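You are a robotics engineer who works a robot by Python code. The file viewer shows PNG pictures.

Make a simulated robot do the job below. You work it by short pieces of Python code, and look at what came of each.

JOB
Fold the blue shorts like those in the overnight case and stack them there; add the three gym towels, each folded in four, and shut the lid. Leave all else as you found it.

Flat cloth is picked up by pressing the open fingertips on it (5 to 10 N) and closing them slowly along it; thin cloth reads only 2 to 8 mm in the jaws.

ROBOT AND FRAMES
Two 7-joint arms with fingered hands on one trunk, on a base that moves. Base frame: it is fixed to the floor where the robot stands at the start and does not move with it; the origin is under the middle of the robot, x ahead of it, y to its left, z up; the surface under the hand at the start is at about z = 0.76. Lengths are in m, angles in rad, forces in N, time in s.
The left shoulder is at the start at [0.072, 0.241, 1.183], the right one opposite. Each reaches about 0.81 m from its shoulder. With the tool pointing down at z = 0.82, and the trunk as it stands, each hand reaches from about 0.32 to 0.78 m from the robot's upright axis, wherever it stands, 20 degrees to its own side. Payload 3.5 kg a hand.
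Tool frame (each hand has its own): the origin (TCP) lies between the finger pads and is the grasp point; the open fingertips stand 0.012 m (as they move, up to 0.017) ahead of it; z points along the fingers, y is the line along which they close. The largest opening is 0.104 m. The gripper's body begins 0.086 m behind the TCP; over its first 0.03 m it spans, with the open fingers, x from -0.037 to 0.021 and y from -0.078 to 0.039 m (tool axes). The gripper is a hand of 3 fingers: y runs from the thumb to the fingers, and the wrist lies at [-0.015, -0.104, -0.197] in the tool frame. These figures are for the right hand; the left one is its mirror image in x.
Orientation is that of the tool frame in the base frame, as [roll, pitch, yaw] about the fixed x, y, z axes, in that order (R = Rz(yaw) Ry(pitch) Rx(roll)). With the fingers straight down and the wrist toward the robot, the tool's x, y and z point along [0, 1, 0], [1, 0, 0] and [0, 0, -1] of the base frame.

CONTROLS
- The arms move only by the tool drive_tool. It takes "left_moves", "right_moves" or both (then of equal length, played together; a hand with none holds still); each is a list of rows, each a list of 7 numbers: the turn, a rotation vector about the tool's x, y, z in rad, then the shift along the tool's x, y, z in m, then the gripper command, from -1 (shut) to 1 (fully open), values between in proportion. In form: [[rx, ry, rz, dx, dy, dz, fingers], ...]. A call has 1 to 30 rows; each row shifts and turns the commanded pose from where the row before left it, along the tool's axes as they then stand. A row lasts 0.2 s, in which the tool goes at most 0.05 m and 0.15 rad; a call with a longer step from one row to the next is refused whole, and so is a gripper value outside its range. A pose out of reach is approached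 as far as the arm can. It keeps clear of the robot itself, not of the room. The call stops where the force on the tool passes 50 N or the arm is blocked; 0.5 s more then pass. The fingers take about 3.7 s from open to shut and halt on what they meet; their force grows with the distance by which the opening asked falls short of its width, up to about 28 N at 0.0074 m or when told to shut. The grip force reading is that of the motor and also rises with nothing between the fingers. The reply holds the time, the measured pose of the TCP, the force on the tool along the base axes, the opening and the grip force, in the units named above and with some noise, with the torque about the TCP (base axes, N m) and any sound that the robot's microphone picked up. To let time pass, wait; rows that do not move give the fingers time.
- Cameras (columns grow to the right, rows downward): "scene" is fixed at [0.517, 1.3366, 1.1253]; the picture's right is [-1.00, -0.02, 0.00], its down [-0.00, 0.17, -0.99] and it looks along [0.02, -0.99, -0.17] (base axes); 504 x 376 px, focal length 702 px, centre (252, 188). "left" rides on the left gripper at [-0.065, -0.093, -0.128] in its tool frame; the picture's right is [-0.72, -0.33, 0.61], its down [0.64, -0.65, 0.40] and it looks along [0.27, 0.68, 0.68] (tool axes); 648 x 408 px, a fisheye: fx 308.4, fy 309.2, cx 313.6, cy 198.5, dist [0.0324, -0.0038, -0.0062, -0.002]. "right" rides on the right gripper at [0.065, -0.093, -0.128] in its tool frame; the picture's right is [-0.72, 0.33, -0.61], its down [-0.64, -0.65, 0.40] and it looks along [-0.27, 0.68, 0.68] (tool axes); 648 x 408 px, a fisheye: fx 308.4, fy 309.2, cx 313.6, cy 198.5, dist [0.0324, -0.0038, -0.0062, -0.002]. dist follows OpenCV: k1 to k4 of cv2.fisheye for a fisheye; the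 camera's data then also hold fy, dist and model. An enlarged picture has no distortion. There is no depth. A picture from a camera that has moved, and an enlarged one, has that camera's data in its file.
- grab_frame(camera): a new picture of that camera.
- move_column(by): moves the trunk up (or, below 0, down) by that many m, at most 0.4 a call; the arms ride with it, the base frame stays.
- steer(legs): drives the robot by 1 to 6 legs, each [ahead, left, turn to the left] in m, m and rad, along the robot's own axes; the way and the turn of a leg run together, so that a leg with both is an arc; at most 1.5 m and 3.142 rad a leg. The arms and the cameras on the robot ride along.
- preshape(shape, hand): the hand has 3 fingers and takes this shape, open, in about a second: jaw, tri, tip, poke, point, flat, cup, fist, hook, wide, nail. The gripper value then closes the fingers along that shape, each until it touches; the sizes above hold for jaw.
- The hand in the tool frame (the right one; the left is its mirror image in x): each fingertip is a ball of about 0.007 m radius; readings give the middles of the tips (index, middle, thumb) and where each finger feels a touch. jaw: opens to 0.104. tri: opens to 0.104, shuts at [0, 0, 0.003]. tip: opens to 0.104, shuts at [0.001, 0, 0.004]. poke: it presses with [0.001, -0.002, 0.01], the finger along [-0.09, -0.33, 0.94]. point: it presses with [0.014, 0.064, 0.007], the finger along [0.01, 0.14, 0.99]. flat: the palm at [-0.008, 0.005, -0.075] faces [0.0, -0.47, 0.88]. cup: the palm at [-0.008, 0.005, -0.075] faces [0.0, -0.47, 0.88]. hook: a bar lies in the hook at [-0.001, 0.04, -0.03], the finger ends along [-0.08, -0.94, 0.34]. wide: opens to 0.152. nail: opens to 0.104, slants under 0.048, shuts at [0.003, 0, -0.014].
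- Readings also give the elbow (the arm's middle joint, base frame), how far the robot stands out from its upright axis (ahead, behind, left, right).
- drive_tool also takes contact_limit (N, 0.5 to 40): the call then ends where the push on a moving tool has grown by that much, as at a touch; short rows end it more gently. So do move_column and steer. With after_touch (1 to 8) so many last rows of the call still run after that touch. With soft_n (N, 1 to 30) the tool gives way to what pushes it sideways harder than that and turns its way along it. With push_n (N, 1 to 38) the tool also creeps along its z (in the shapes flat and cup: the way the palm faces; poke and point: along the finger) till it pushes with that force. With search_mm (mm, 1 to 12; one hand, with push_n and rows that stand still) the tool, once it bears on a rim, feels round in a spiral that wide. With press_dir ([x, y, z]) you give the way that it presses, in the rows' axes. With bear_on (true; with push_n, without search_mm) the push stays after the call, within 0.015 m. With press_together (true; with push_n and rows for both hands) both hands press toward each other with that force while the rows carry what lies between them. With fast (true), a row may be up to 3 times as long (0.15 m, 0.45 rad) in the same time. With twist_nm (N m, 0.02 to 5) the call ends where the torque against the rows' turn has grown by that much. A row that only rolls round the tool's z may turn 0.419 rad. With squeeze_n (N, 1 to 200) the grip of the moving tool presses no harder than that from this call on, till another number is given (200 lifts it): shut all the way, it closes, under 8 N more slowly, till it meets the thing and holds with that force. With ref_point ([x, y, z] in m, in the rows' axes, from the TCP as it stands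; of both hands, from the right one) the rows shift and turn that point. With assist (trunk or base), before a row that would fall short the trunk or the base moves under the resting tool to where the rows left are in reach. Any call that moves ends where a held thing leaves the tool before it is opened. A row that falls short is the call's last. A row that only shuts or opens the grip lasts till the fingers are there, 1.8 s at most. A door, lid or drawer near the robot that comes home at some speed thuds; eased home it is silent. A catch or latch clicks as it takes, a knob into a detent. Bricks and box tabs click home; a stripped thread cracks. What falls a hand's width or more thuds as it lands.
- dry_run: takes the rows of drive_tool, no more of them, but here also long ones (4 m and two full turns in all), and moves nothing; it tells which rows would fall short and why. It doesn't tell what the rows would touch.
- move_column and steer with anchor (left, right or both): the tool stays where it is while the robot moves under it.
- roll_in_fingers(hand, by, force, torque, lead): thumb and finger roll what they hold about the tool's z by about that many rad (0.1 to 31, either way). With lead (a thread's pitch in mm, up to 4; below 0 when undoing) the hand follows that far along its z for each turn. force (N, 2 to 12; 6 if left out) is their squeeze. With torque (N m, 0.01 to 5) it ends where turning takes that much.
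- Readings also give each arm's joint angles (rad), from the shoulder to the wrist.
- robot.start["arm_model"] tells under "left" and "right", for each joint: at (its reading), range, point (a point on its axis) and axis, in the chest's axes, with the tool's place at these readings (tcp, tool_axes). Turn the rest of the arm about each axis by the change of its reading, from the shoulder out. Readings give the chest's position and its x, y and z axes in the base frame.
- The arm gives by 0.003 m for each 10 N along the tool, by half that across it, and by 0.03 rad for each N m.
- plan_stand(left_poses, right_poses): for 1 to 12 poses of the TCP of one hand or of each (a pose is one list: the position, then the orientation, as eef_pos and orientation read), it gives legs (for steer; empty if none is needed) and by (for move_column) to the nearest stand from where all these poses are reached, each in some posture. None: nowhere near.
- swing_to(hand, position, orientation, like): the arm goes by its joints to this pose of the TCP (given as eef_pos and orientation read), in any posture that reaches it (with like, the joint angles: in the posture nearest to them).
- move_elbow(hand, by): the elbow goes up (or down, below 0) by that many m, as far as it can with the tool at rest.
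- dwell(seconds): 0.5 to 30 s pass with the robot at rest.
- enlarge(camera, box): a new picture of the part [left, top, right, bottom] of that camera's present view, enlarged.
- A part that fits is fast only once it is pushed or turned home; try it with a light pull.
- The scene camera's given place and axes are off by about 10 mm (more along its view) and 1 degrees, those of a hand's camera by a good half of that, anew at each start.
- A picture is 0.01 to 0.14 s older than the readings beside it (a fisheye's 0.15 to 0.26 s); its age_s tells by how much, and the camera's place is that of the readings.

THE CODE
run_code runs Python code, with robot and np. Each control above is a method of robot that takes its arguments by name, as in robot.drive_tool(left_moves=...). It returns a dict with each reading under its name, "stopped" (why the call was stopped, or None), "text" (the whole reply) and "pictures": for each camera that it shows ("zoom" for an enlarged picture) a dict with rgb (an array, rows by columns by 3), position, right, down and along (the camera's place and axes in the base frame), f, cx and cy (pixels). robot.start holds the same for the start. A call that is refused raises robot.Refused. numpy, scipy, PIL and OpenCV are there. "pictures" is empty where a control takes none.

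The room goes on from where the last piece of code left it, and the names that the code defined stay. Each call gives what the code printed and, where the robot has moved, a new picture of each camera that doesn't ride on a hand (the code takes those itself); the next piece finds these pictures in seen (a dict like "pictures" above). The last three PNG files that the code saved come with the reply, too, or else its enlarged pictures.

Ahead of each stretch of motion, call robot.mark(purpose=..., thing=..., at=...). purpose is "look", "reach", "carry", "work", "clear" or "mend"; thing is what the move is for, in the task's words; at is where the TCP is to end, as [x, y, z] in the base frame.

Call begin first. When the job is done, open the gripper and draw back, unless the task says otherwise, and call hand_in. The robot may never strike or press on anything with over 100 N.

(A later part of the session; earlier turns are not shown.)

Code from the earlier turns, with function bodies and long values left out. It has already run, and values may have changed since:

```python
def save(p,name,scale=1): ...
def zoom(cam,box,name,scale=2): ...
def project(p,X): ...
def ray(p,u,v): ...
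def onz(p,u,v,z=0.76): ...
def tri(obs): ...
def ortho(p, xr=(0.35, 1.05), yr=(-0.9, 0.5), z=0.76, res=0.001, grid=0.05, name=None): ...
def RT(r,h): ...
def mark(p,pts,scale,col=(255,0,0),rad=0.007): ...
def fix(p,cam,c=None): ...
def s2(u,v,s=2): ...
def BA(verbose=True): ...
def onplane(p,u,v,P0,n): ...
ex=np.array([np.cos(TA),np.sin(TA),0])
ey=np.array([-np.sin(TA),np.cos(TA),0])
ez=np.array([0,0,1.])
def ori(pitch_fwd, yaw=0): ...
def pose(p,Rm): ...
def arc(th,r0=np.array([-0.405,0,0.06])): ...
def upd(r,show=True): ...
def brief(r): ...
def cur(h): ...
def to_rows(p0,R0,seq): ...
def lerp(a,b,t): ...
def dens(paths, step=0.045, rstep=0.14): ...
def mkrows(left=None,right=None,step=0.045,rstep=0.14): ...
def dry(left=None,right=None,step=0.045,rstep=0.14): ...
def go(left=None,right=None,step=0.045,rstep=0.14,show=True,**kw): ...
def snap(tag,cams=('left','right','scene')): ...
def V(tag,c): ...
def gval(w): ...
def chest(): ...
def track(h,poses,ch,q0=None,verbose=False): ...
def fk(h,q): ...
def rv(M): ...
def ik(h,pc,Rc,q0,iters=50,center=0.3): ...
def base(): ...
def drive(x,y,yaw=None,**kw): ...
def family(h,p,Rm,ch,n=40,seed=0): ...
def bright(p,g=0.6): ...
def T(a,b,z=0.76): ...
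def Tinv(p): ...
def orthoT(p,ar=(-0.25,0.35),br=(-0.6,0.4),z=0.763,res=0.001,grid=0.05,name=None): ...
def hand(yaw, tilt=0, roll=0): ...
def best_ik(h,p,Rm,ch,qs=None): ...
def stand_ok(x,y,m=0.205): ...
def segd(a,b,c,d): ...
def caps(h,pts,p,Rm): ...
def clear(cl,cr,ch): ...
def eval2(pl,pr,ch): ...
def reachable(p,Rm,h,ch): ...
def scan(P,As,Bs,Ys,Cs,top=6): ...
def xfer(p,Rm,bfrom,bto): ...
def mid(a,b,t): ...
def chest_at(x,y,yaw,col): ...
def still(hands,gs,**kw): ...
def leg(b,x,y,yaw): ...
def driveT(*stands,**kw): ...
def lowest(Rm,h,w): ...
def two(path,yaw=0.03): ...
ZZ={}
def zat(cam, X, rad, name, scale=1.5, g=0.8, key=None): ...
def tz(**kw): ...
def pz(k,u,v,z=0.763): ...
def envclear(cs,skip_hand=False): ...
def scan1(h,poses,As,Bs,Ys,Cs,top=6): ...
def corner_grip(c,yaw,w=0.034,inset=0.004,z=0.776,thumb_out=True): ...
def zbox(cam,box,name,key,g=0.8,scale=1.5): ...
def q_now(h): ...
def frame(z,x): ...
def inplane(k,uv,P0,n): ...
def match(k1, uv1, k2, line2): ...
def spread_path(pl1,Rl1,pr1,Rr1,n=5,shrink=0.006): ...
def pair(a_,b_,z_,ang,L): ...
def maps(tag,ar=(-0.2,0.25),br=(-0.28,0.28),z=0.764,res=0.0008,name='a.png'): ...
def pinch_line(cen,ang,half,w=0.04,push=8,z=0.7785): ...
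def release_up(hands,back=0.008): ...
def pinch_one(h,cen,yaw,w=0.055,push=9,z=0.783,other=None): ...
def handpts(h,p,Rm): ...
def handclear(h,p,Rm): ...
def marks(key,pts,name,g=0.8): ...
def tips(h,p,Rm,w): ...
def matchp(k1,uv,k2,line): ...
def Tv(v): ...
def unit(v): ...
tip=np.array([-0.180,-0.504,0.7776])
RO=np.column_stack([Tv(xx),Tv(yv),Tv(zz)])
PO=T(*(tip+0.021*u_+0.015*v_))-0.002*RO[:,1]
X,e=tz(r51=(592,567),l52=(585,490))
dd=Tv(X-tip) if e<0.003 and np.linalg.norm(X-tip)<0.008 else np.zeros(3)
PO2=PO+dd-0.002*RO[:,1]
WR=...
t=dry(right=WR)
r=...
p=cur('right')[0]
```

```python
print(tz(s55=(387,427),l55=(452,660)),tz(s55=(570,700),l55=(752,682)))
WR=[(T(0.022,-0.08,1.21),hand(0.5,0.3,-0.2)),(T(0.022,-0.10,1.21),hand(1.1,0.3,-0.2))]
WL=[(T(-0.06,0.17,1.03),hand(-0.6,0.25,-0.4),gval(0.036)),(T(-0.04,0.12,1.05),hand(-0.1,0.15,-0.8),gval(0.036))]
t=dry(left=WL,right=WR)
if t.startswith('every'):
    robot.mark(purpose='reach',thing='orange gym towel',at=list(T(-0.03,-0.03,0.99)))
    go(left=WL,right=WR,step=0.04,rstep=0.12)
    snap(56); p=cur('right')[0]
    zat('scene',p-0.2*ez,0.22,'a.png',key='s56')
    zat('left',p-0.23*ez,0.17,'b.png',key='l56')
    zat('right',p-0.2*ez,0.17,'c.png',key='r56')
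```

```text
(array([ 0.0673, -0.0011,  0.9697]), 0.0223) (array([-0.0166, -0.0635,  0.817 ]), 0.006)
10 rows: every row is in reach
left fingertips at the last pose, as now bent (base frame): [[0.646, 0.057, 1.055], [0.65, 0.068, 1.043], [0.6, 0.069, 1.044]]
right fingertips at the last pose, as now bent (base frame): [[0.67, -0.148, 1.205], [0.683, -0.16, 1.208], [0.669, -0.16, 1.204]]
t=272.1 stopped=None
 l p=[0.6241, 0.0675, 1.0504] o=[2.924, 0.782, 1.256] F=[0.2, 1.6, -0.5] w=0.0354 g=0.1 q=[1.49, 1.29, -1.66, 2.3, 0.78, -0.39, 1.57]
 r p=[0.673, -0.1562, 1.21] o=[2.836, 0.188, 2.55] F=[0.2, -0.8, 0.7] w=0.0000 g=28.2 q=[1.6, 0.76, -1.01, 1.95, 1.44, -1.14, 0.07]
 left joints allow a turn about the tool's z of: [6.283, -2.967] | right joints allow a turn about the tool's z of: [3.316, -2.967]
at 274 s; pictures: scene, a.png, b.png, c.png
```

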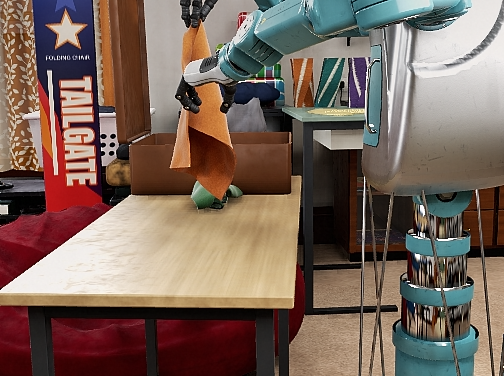

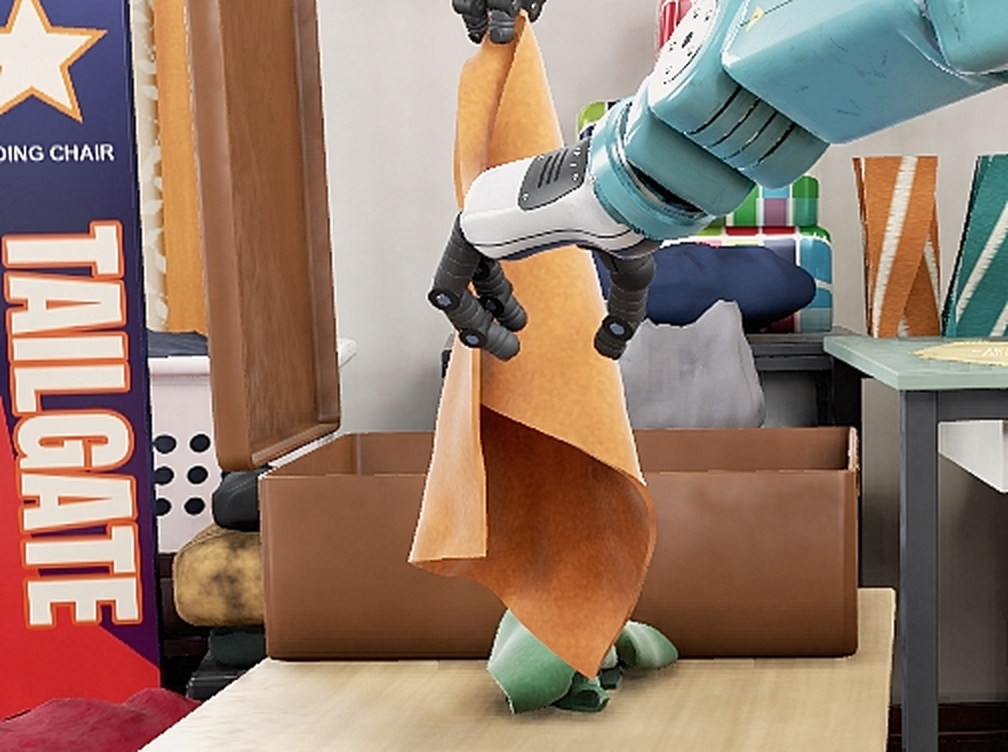

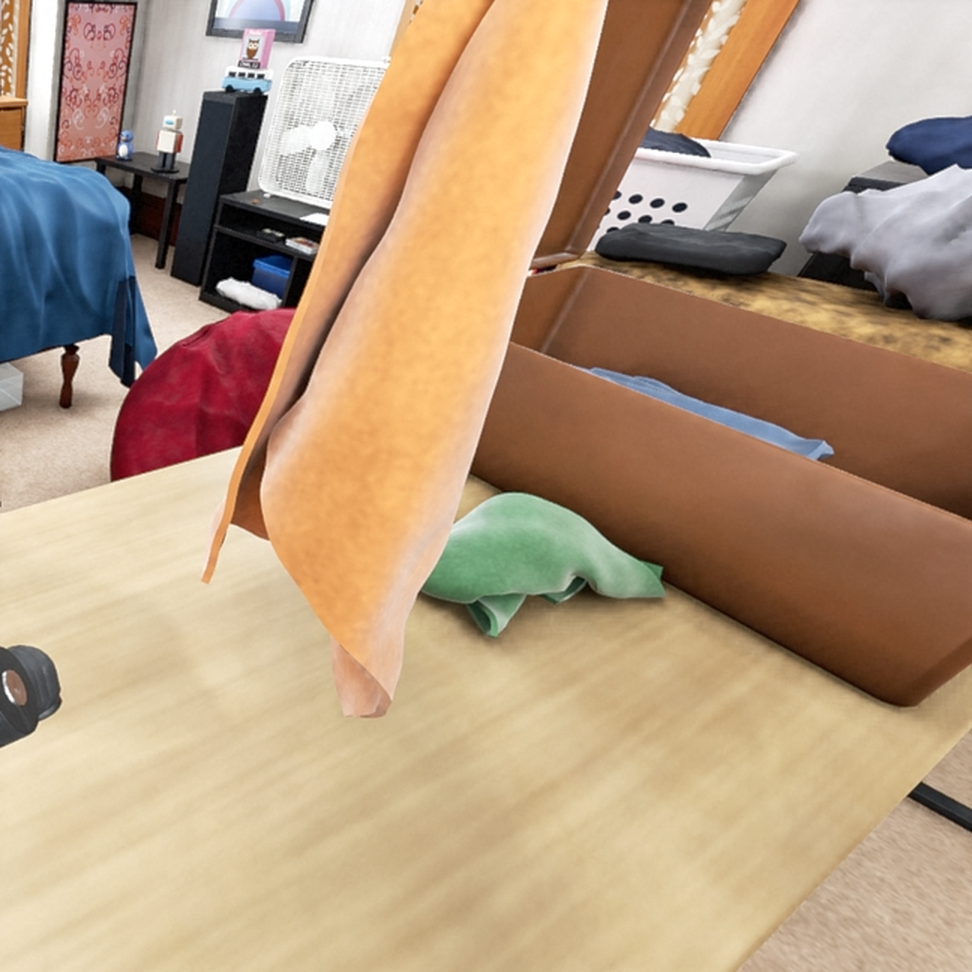

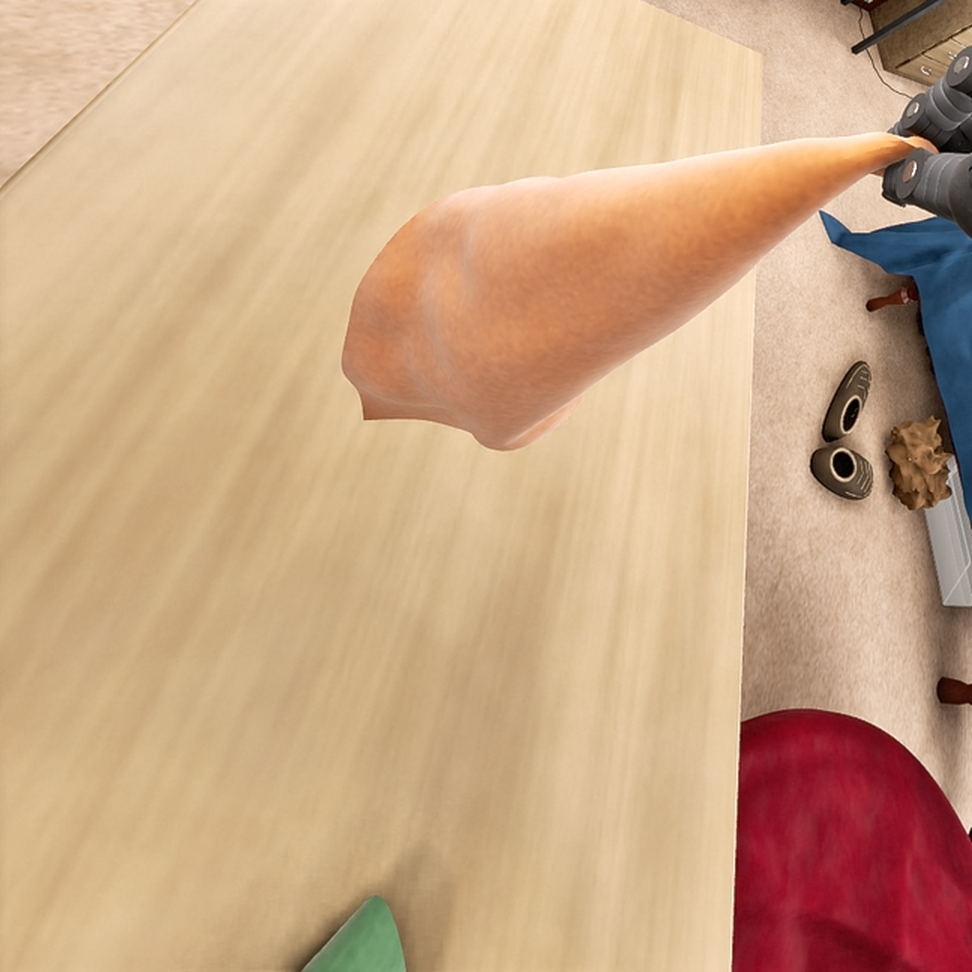

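```python
zat('left',T(0.04,-0.04,0.93),0.07,'a.png',key='l56b')
zat('scene',T(0.04,-0.04,0.93),0.09,'b.png',key='s56b')
print(tz(s56=(486,556),l56=(206,582)))
edge=[(206,582),(225,520),(245,460),(285,355),(320,260),(345,170),(365,110)]
for uv in [(485,510),(481,450),(478,400),(477,350)]: print(uv,matchp('s56',uv,'l56',edge))
print(Tinv(ZZ['l56']['position']), tz(s56=(595,678),l56=(345,716)))
```

```text
(array([ 0.03  , -0.0469,  0.9154]), 0.0017)
(485, 510) (array([ 0.0275, -0.0424,  0.9414]), 0.0001, array([215., 554.]))
(481, 450) (array([ 0.0291, -0.045 ,  0.9749]), 0.0, array([232., 498.]))
(478, 400) (array([ 0.0296, -0.0464,  1.0024]), 0.0007, array([249., 450.]))
(477, 350) (array([ 0.0303, -0.0507,  1.0303]), 0.0002, array([270., 393.]))
[-0.1441  0.1697  1.1697] (array([-0.0237, -0.1253,  0.8284]), 0.0018)
at 276 s; pictures: a.png, b.png
```

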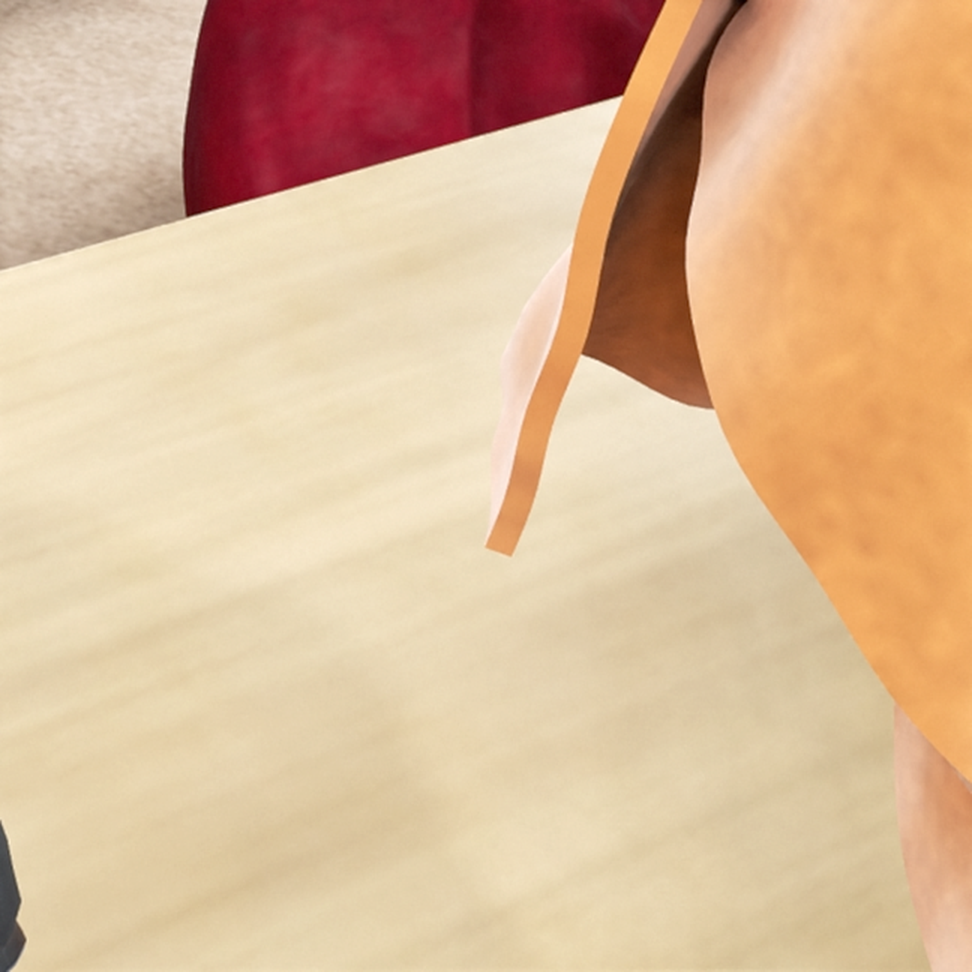

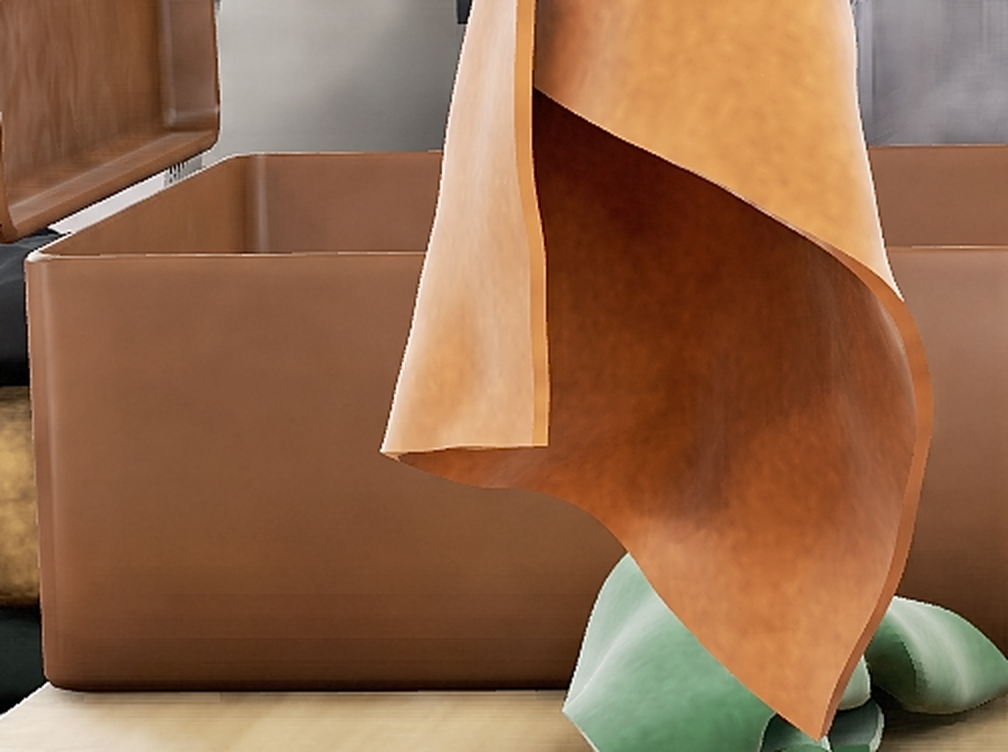

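```python
cn=np.array([0.029,-0.045,0.9154]); s_=unit([0.695,-0.715,-0.06])
RL=hand(0.6,0.0,-1.33); PL=T(*(cn+0.018*s_+np.array([0,0,0.019])))
print(np.round([[RL[:,i]@e for e in(ex,ey,ez)] for i in range(3)],2), np.linalg.norm(PL-cur('right')[0]))
pre=PL-0.05*RL[:,2]
dry(left=[(pre,RL,gval(0.034)),(PL,)])
ch=chest()
for a_,z_,Rl,Rr in [(-0.03,1.07,hand(-0.3,0.0),hand(1.3,0.3)),(-0.06,1.0,hand(-0.3,0.0),hand(1.3,0.3)),(0.04,0.88,hand(-0.2,-0.1),hand(1.3,0.3)),(0.15,0.787,hand(-0.1,-0.25),hand(1.22,0.3)),(0.13,0.787,hand(-0.1,-0.25),hand(1.22,0.2))]:
    pl,pr=pair(a_,0.0,z_,0,0.266); m,c,bl,br=eval2((pl,Rl),(pr,Rr),ch); print(a_,z_,round(bl[0],2),round(br[0],2),round(c,3),bl[1].round(2),br[1].round(2))
```

```text
[[-0.13  0.2  -0.97]
 [ 0.83  0.56  0.  ]
 [ 0.55 -0.8  -0.24]] 0.28064940628416424
9 rows: every row is in reach
left fingertips at the last pose, as now bent (base frame): [[0.719, -0.107, 0.938], [0.716, -0.104, 0.922], [0.674, -0.131, 0.933]]
-0.03 1.07 0.25 0.52 0.152 [ 1.48  0.88 -1.21  2.26  1.05 -1.47  1.02] [ 0.92  0.77 -0.59  2.    1.58 -1.23 -0.4 ]
-0.06 1.0 0.14 0.42 0.128 [ 0.61  0.49 -0.49  2.37  0.54 -1.86  0.56] [ 0.73  0.87 -0.66  2.09  1.51 -1.04 -0.47]
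0.04 0.88 0.59 1.02 0.203 [ 0.73  0.49 -0.76  1.77  0.49 -1.42  0.58] [ 0.81  0.62 -0.84  1.44  1.63 -0.95 -0.99]
0.15 0.787 0.47 -0.21 0.177 [ 1.06  0.07 -0.76  0.58  0.54 -1.01  0.26] [ 1.16  0.06 -1.36  0.03 -0.65  1.03  1.3 ]
0.13 0.787 0.56 0.2 0.179 [ 0.96  0.16 -0.78  0.83  0.52 -1.1   0.35] [ 1.21  0.13 -1.82  0.23 -0.36  0.9   1.43]
at 276 s; pictures: scene
```

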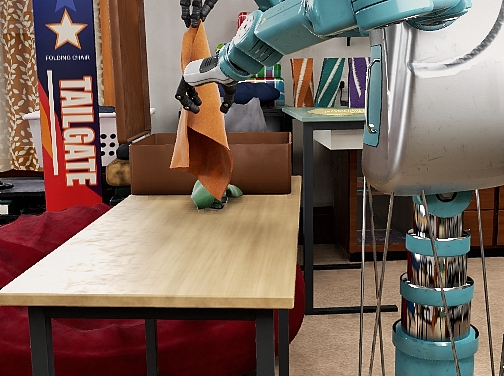

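```python
robot.mark(purpose='reach',thing='orange gym towel',at=list(PL))
go(left=[(pre,RL,gval(0.034))],step=0.035,show=False)
zat('left',PL,0.06,'a.png',key='l57'); marks('l57',tips('left',PL,RL,0.034)+[PL],'a.png')
zat('scene',T(0.04,-0.04,0.93),0.09,'b.png',key='s57')
```

```text
at 279 s; pictures: scene, a.png, b.png
```

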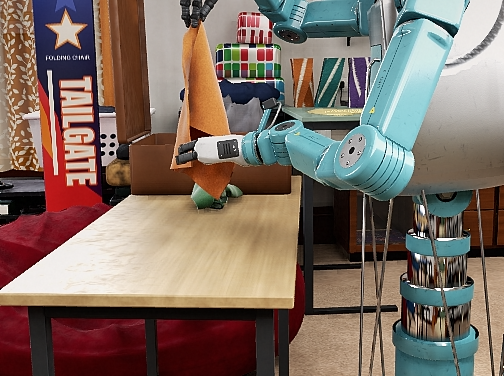

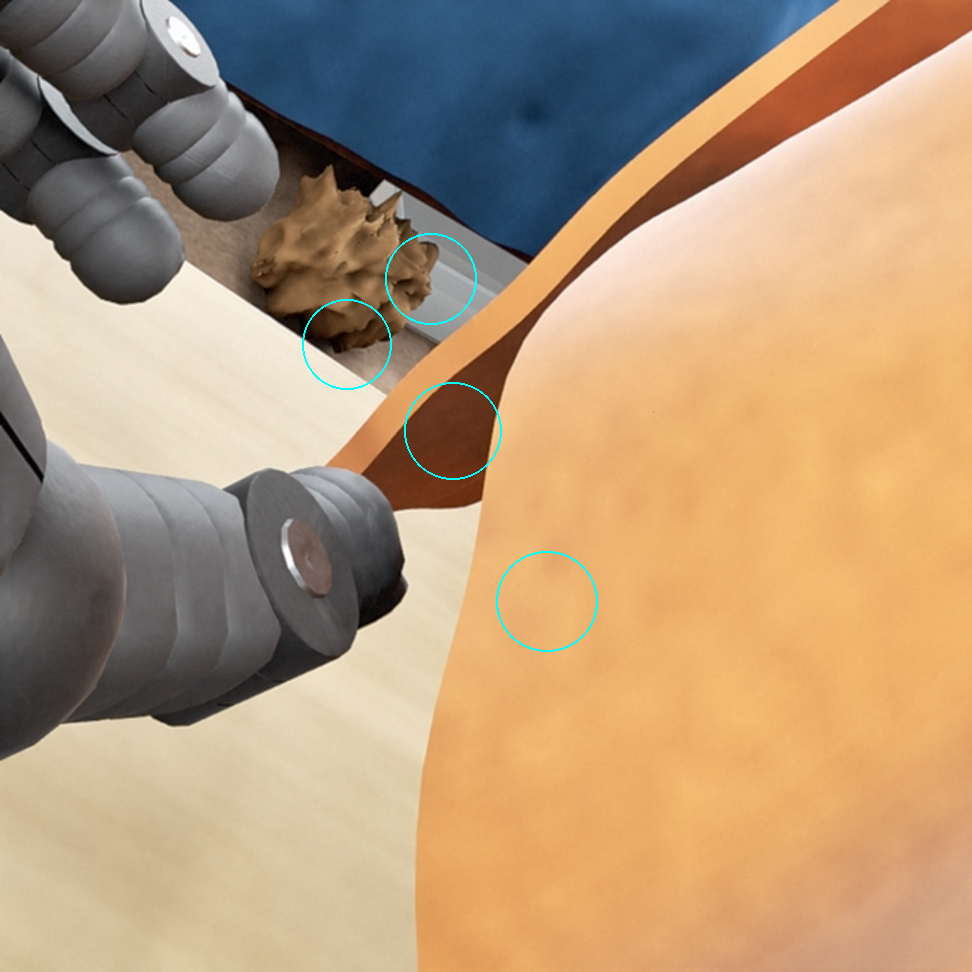

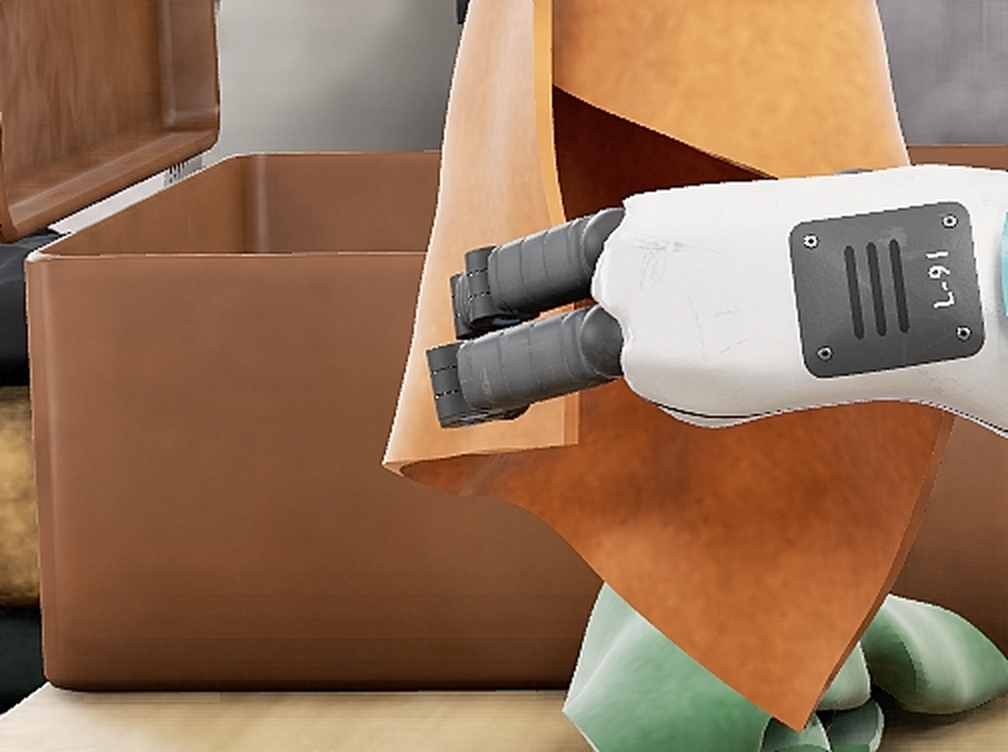

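```python
zat('scene',T(0.04,-0.04,0.93),0.09,'b.png',key='s57')
zat('left',PL,0.06,'a.png',key='l57')
```

```text
at 279 s; pictures: b.png, a.png
```

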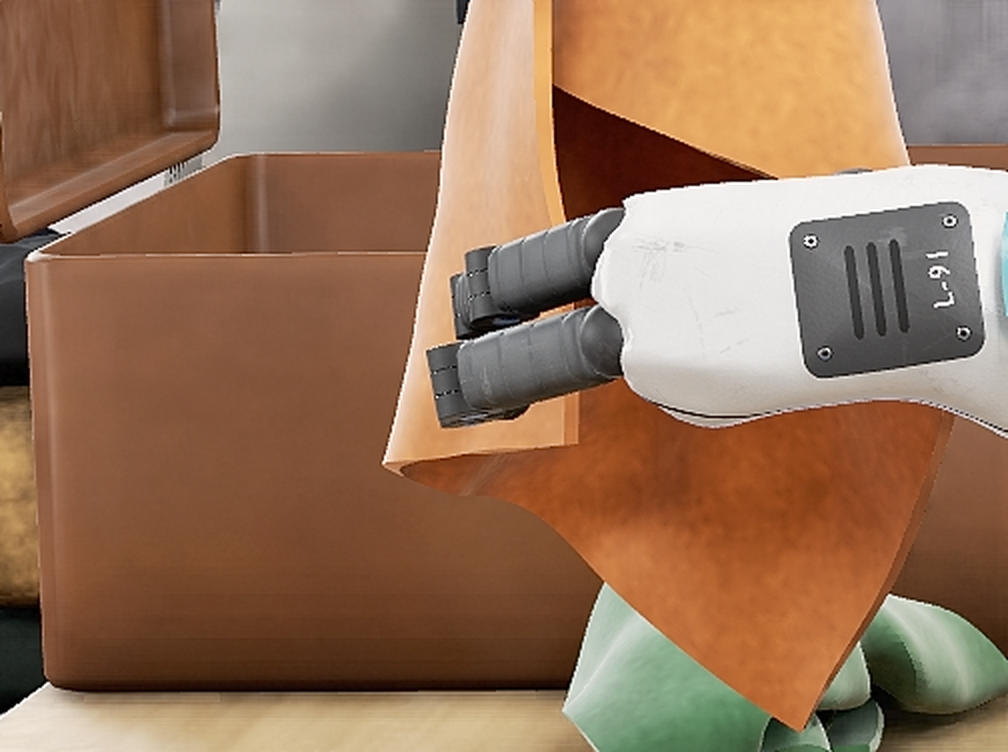

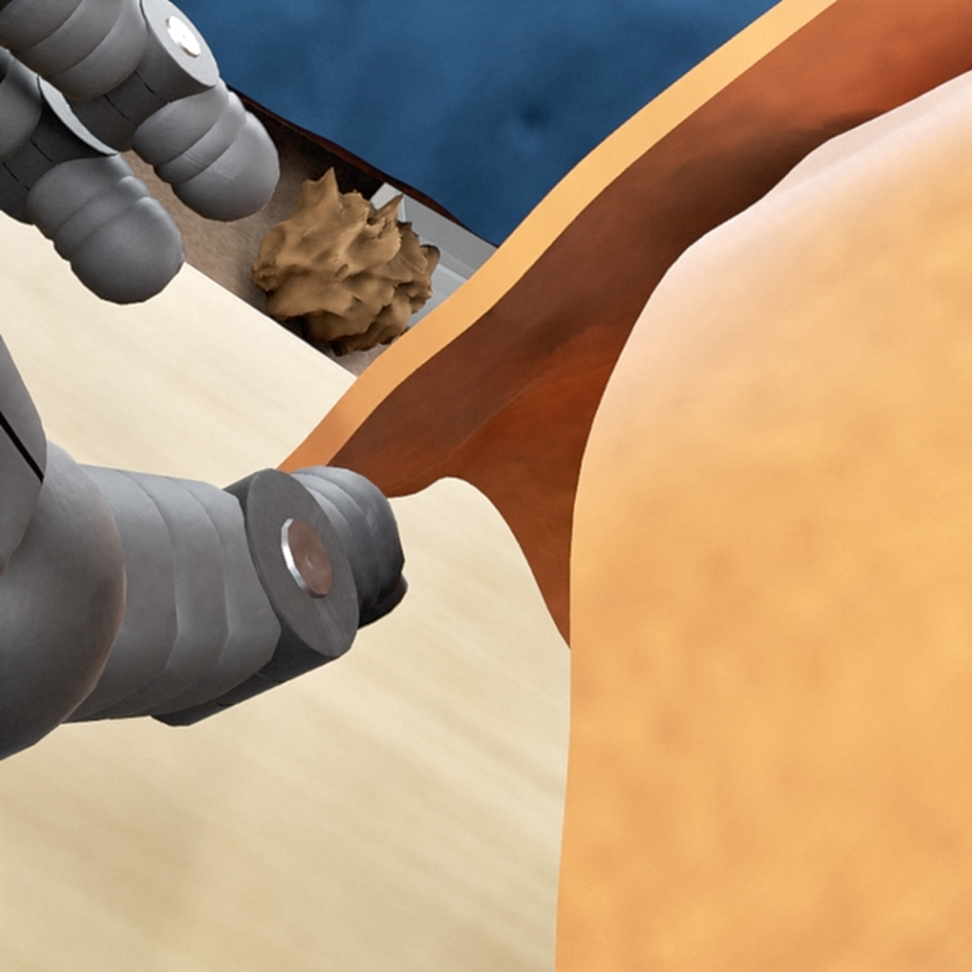

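```python
upd(robot.dwell(seconds=2.5),False)
zat('scene',T(0.04,-0.04,0.93),0.09,'b.png',key='s57')
zat('left',PL,0.06,'a.png',key='l57'); marks('l57',tips('left',PL,RL,0.034)+[PL],'a.png')
```

```text
at 282 s; pictures: scene, b.png, a.png
```

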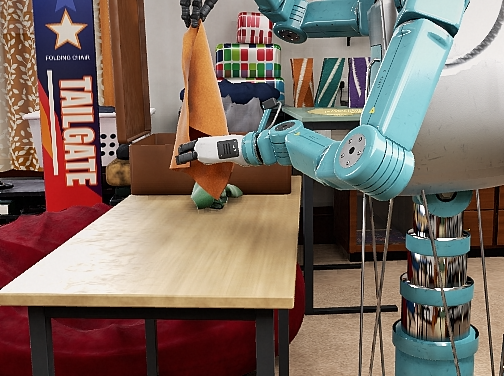

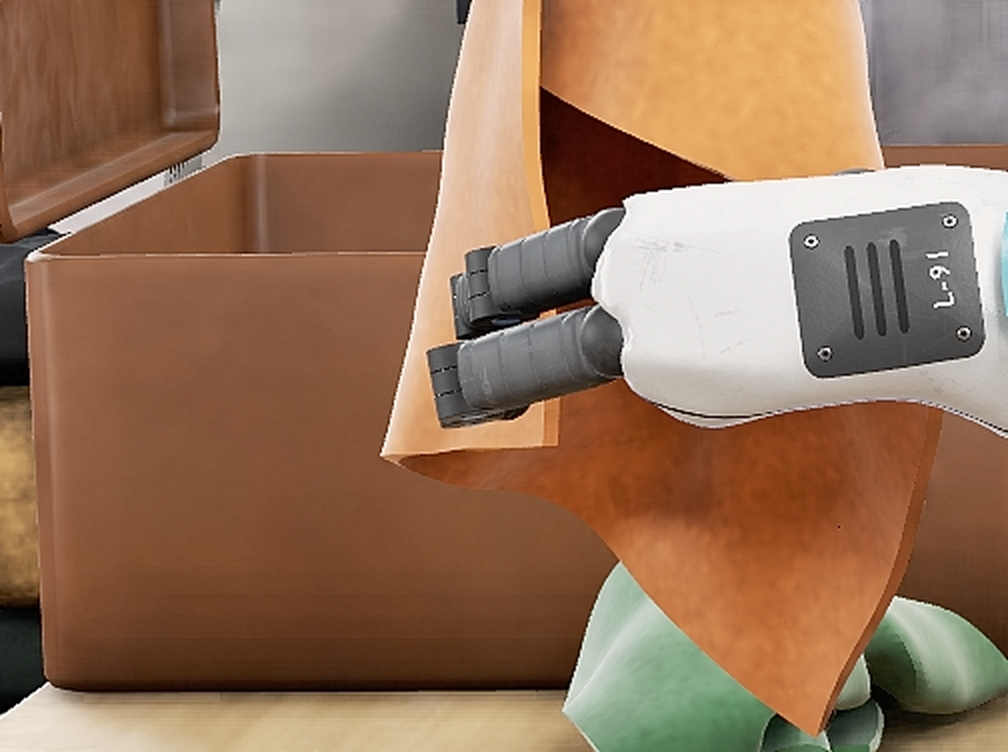

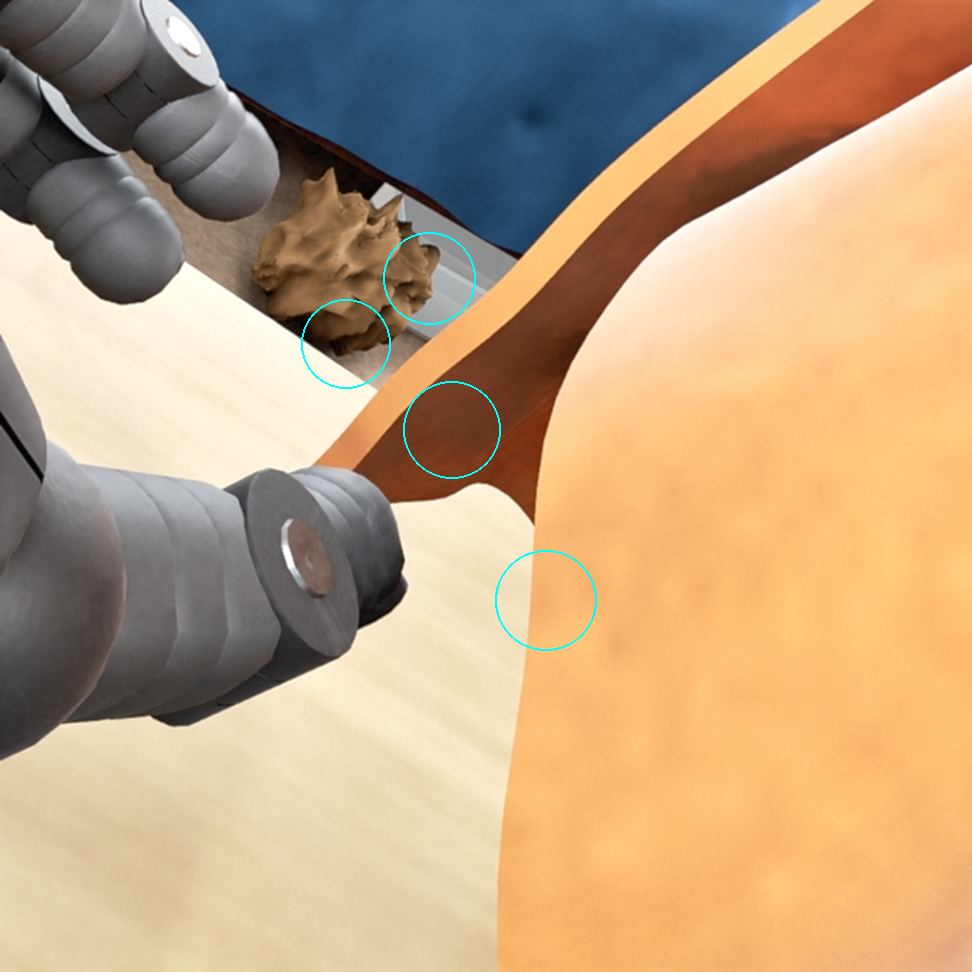

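```python
edge=[(305,500),(340,462),(390,400),(450,345),(520,282),(600,200),(700,115),(840,0)]
print(matchp('s57',(551,440),'l57',edge),matchp('s57',(536,200),'l57',edge),matchp('s57',(531,100),'l57',edge))
X,e,_=matchp('s57',(551,440),'l57',edge)
cn2=np.array([X[0],X[1],0.9154]) if np.linalg.norm(X-cn)<0.012 else cn
PL=T(*(cn2+0.019*s_+np.array([0,0,0.019]))); print(Tinv(PL))
go(left=[(PL,)],step=0.015,show=False)
zat('left',PL,0.05,'a.png',key='l58')
r=still(['left'],[-1,-1]); print([x for x in r['text'].split('\n') if 'left_fingertips' in x or 'touch' in x])
zat('left',PL,0.05,'b.png',key='l58b')
zat('scene',T(0.04,-0.04,0.95),0.12,'c.png',key='s58')
```

```text
(array([ 0.0313, -0.0458,  0.9163]), 0.001, array([305., 500.])) (array([ 0.0323, -0.0458,  0.9731]), 0.0002, array([571., 230.])) (array([ 0.0332, -0.048 ,  0.9971]), 0.0001, array([725.,  94.]))
[ 0.0445 -0.0594  0.9333]
t=286.1 stopped=None
 l p=[0.6984, -0.1162, 0.9334] o=[-3.119, 1.333, 2.132] F=[-1.6, 3.1, -0.5] w=0.0000 g=28.4 q=[0.47, 0.27, -1.04, 1.73, -0.73, -0.79, 2.65]
 r p=[0.6724, -0.1558, 1.2098] o=[2.836, 0.188, 2.55] F=[1.1, -1.2, -0.6] w=0.0000 g=28.4 q=[1.6, 0.76, -1.01, 1.95, 1.44, -1.14, 0.08]
 left joints allow a turn about the tool's z of: [0.698, -2.269]
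['left_fingertips: [[-0.0061, 0.0018, 0.0043], [0.0111, 0.0028, 0.0047], [-0.0008, -0.0115, 0.004]]']
at 287 s; pictures: scene, a.png, b.png, c.png
```

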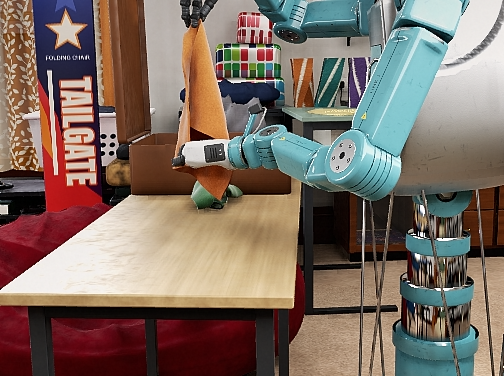

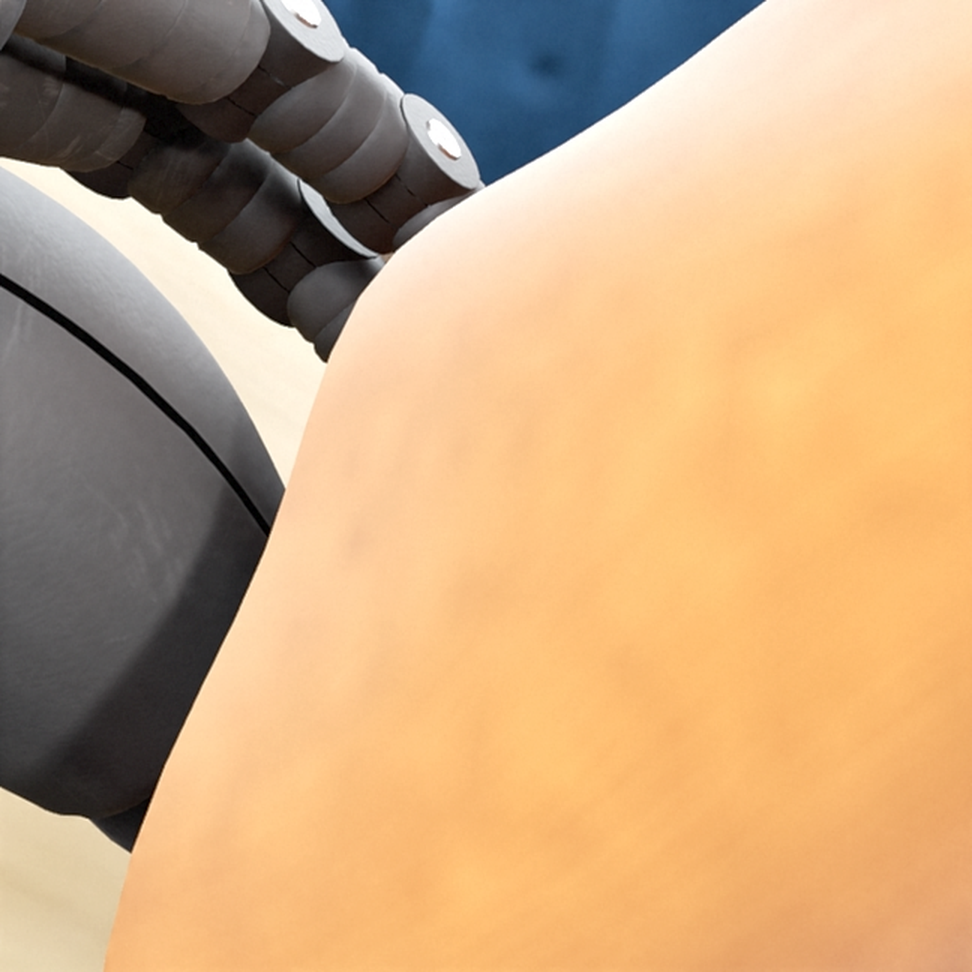

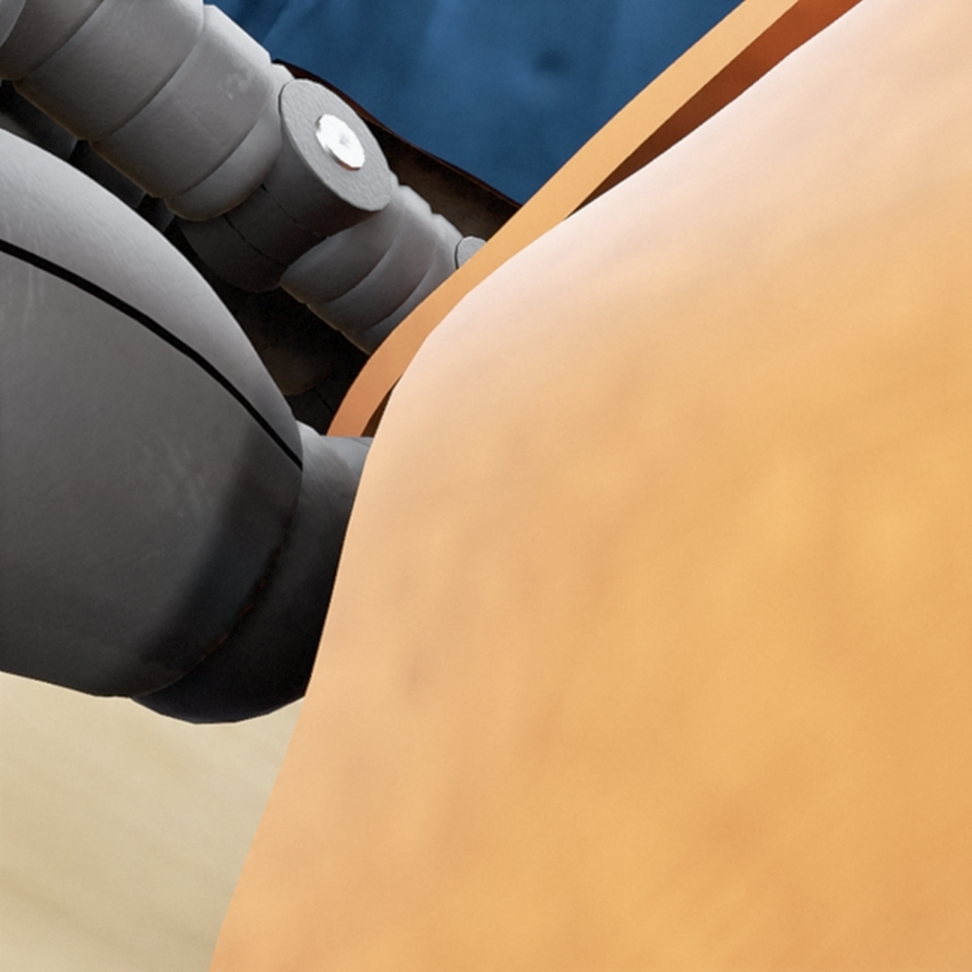

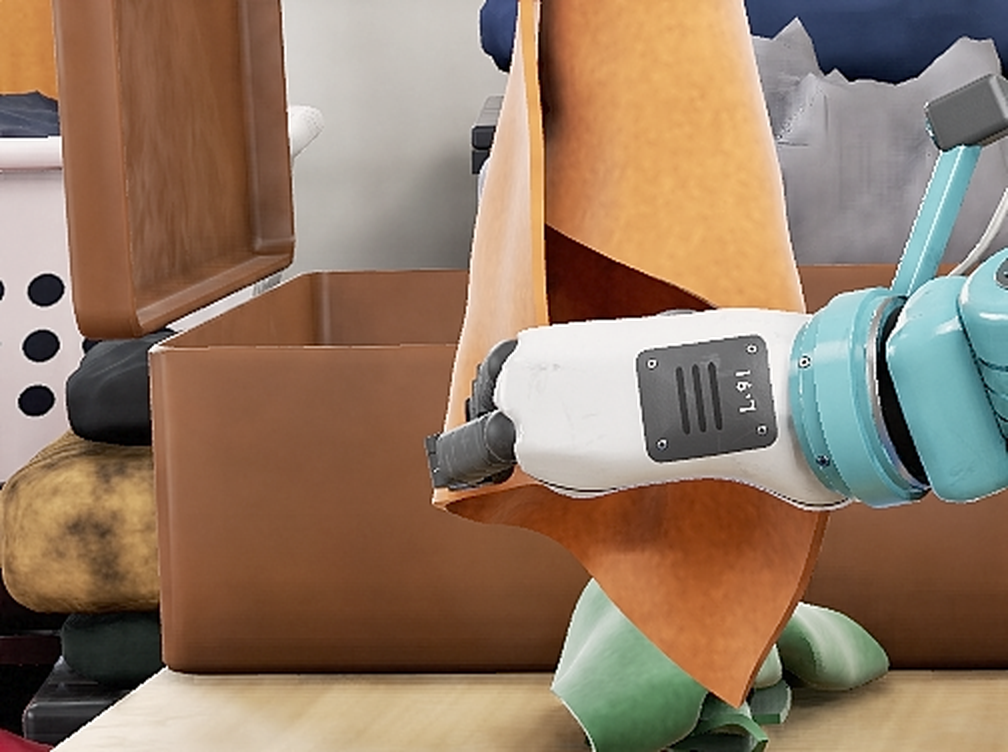

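```python
ang=-0.25; f_=np.array([np.cos(ang),np.sin(ang)]); c0=np.array([0.005,0.03]); LL=0.264
def lay(s,z,tl,yr,tr,L=LL):
    c=c0+s*f_; pl,pr=pair(c[0],c[1],z,ang,L); return (pl,hand(ang-0.05,tl,0.1)),(pr,hand(ang+yr,tr))
seqs=[lay(-0.06,1.08,0.05,1.5,0.4),lay(-0.095,1.035,0.0,1.5,0.4),lay(-0.08,0.98,0.0,1.5,0.4),lay(-0.01,0.91,-0.1,1.4,0.4),lay(0.07,0.84,-0.25,1.3,0.4),lay(0.125,0.789,-0.35,1.25,0.4)]
ch=chest()
for l_,r_ in seqs:
    m,c,bl,br=eval2(l_,r_,ch); print(Tinv(l_[0]).round(3),Tinv(r_[0]).round(3),round(bl[0],2),round(br[0],2),round(c,3))
SP=spread_path(*seqs[0][0],*seqs[0][1],n=6,shrink=0.008)
dry(**SP)
dry(left=SP['left']+[s[0] for s in seqs[1:]],right=SP['right']+[s[1] for s in seqs[1:]])
```

```text
[-0.02   0.173  1.08 ] [-0.086 -0.083  1.08 ] 0.22 0.23 0.141
[-0.054  0.181  1.035] [-0.12  -0.074  1.035] 0.12 0.12 0.114
[-0.04   0.178  0.98 ] [-0.105 -0.078  0.98 ] 0.2 0.24 0.131
[0.028 0.16  0.91 ] [-0.037 -0.095  0.91 ] 0.52 0.56 0.181
[0.105 0.141 0.84 ] [ 0.04  -0.115  0.84 ] 0.7 1.0 0.175
[0.159 0.127 0.789] [ 0.093 -0.129  0.789] -0.17 0.88 0.164
12 rows: every row is in reach
left fingertips at the last pose, as now bent (base frame): [[0.647, 0.113, 1.076], [0.653, 0.129, 1.077], [0.636, 0.122, 1.076]]
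right fingertips at the last pose, as now bent (base frame): [[0.561, -0.126, 1.077], [0.577, -0.134, 1.076], [0.565, -0.137, 1.073]]
24 rows: left hand would fall short: row 24 (row 24: the arm is stretched; short by 0.014 m and 0.017 rad; the last pose is in reach with the trunk moved by -0.1 m; with assist the robot looks for a place from which the rows are in reach)
left fingertips at the last pose, as now bent (base frame): [[0.821, 0.058, 0.783], [0.827, 0.074, 0.784], [0.81, 0.067, 0.789]]
right fingertips at the last pose, as now bent (base frame): [[0.74, -0.181, 0.787], [0.753, -0.193, 0.786], [0.74, -0.193, 0.783]]
at 288 s; pictures: scene
```

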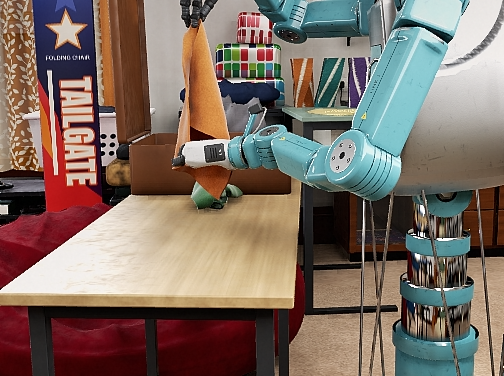

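```python
ang=-0.13; f_=np.array([np.cos(ang),np.sin(ang)]); c0=np.array([0.003,0.03])
seqs=[lay(-0.06,1.08,0.05,1.5,0.4),lay(-0.09,1.035,0.0,1.5,0.4),lay(-0.08,0.98,0.0,1.5,0.4),lay(-0.01,0.91,-0.1,1.4,0.4),lay(0.07,0.84,-0.2,1.3,0.35),lay(0.122,0.789,-0.25,1.25,0.3)]
SP=spread_path(*seqs[0][0],*seqs[0][1],n=6,shrink=0.008)
t=dry(left=SP['left']+[s[0] for s in seqs[1:]],right=SP['right']+[s[1] for s in seqs[1:]])
t=dry(**SP)
if t.startswith('every'):
    robot.mark(purpose='work',thing='orange gym towel',at=list(seqs[0][0][0]))
    r=go(**SP,step=0.03,rstep=0.11)
    snap(59)
    zat('scene',T(-0.05,0.03,0.98),0.17,'a.png',key='s59')
    zat('left',T(-0.06,0.03,0.98),0.17,'b.png',key='l59')
    zat('right',T(-0.06,0.0,1.0),0.17,'c.png',key='r59')
```

```text
24 rows: every row is in reach
left fingertips at the last pose, as now bent (base frame): [[0.805, 0.076, 0.784], [0.81, 0.093, 0.784], [0.794, 0.084, 0.788]]
right fingertips at the last pose, as now bent (base frame): [[0.753, -0.171, 0.786], [0.767, -0.181, 0.786], [0.754, -0.183, 0.783]]
12 rows: every row is in reach
left fingertips at the last pose, as now bent (base frame): [[0.629, 0.11, 1.076], [0.633, 0.127, 1.076], [0.616, 0.118, 1.075]]
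right fingertips at the last pose, as now bent (base frame): [[0.572, -0.137, 1.077], [0.589, -0.144, 1.077], [0.577, -0.148, 1.074]]
t=292.1 stopped=None
 l p=[0.6277, 0.1157, 1.0801] o=[3.094, -0.099, 1.338] F=[-0.4, -0.8, -1.0] w=0.0000 g=28.7 q=[1.5, 0.93, -1.22, 2.36, 0.97, -1.61, 1.12]
 r p=[0.5781, -0.1425, 1.0796] o=[2.744, 0.002, 2.877] F=[0.2, 0.2, -0.1] w=0.0000 g=27.9 q=[1.16, 0.96, -1.0, 2.16, 1.71, -0.84, -0.35]
 left joints allow a turn about the tool's z of: [4.014, -2.269] | right joints allow a turn about the tool's z of: [2.618, -3.142]
at 294 s; pictures: scene, a.png, b.png, c.png
```

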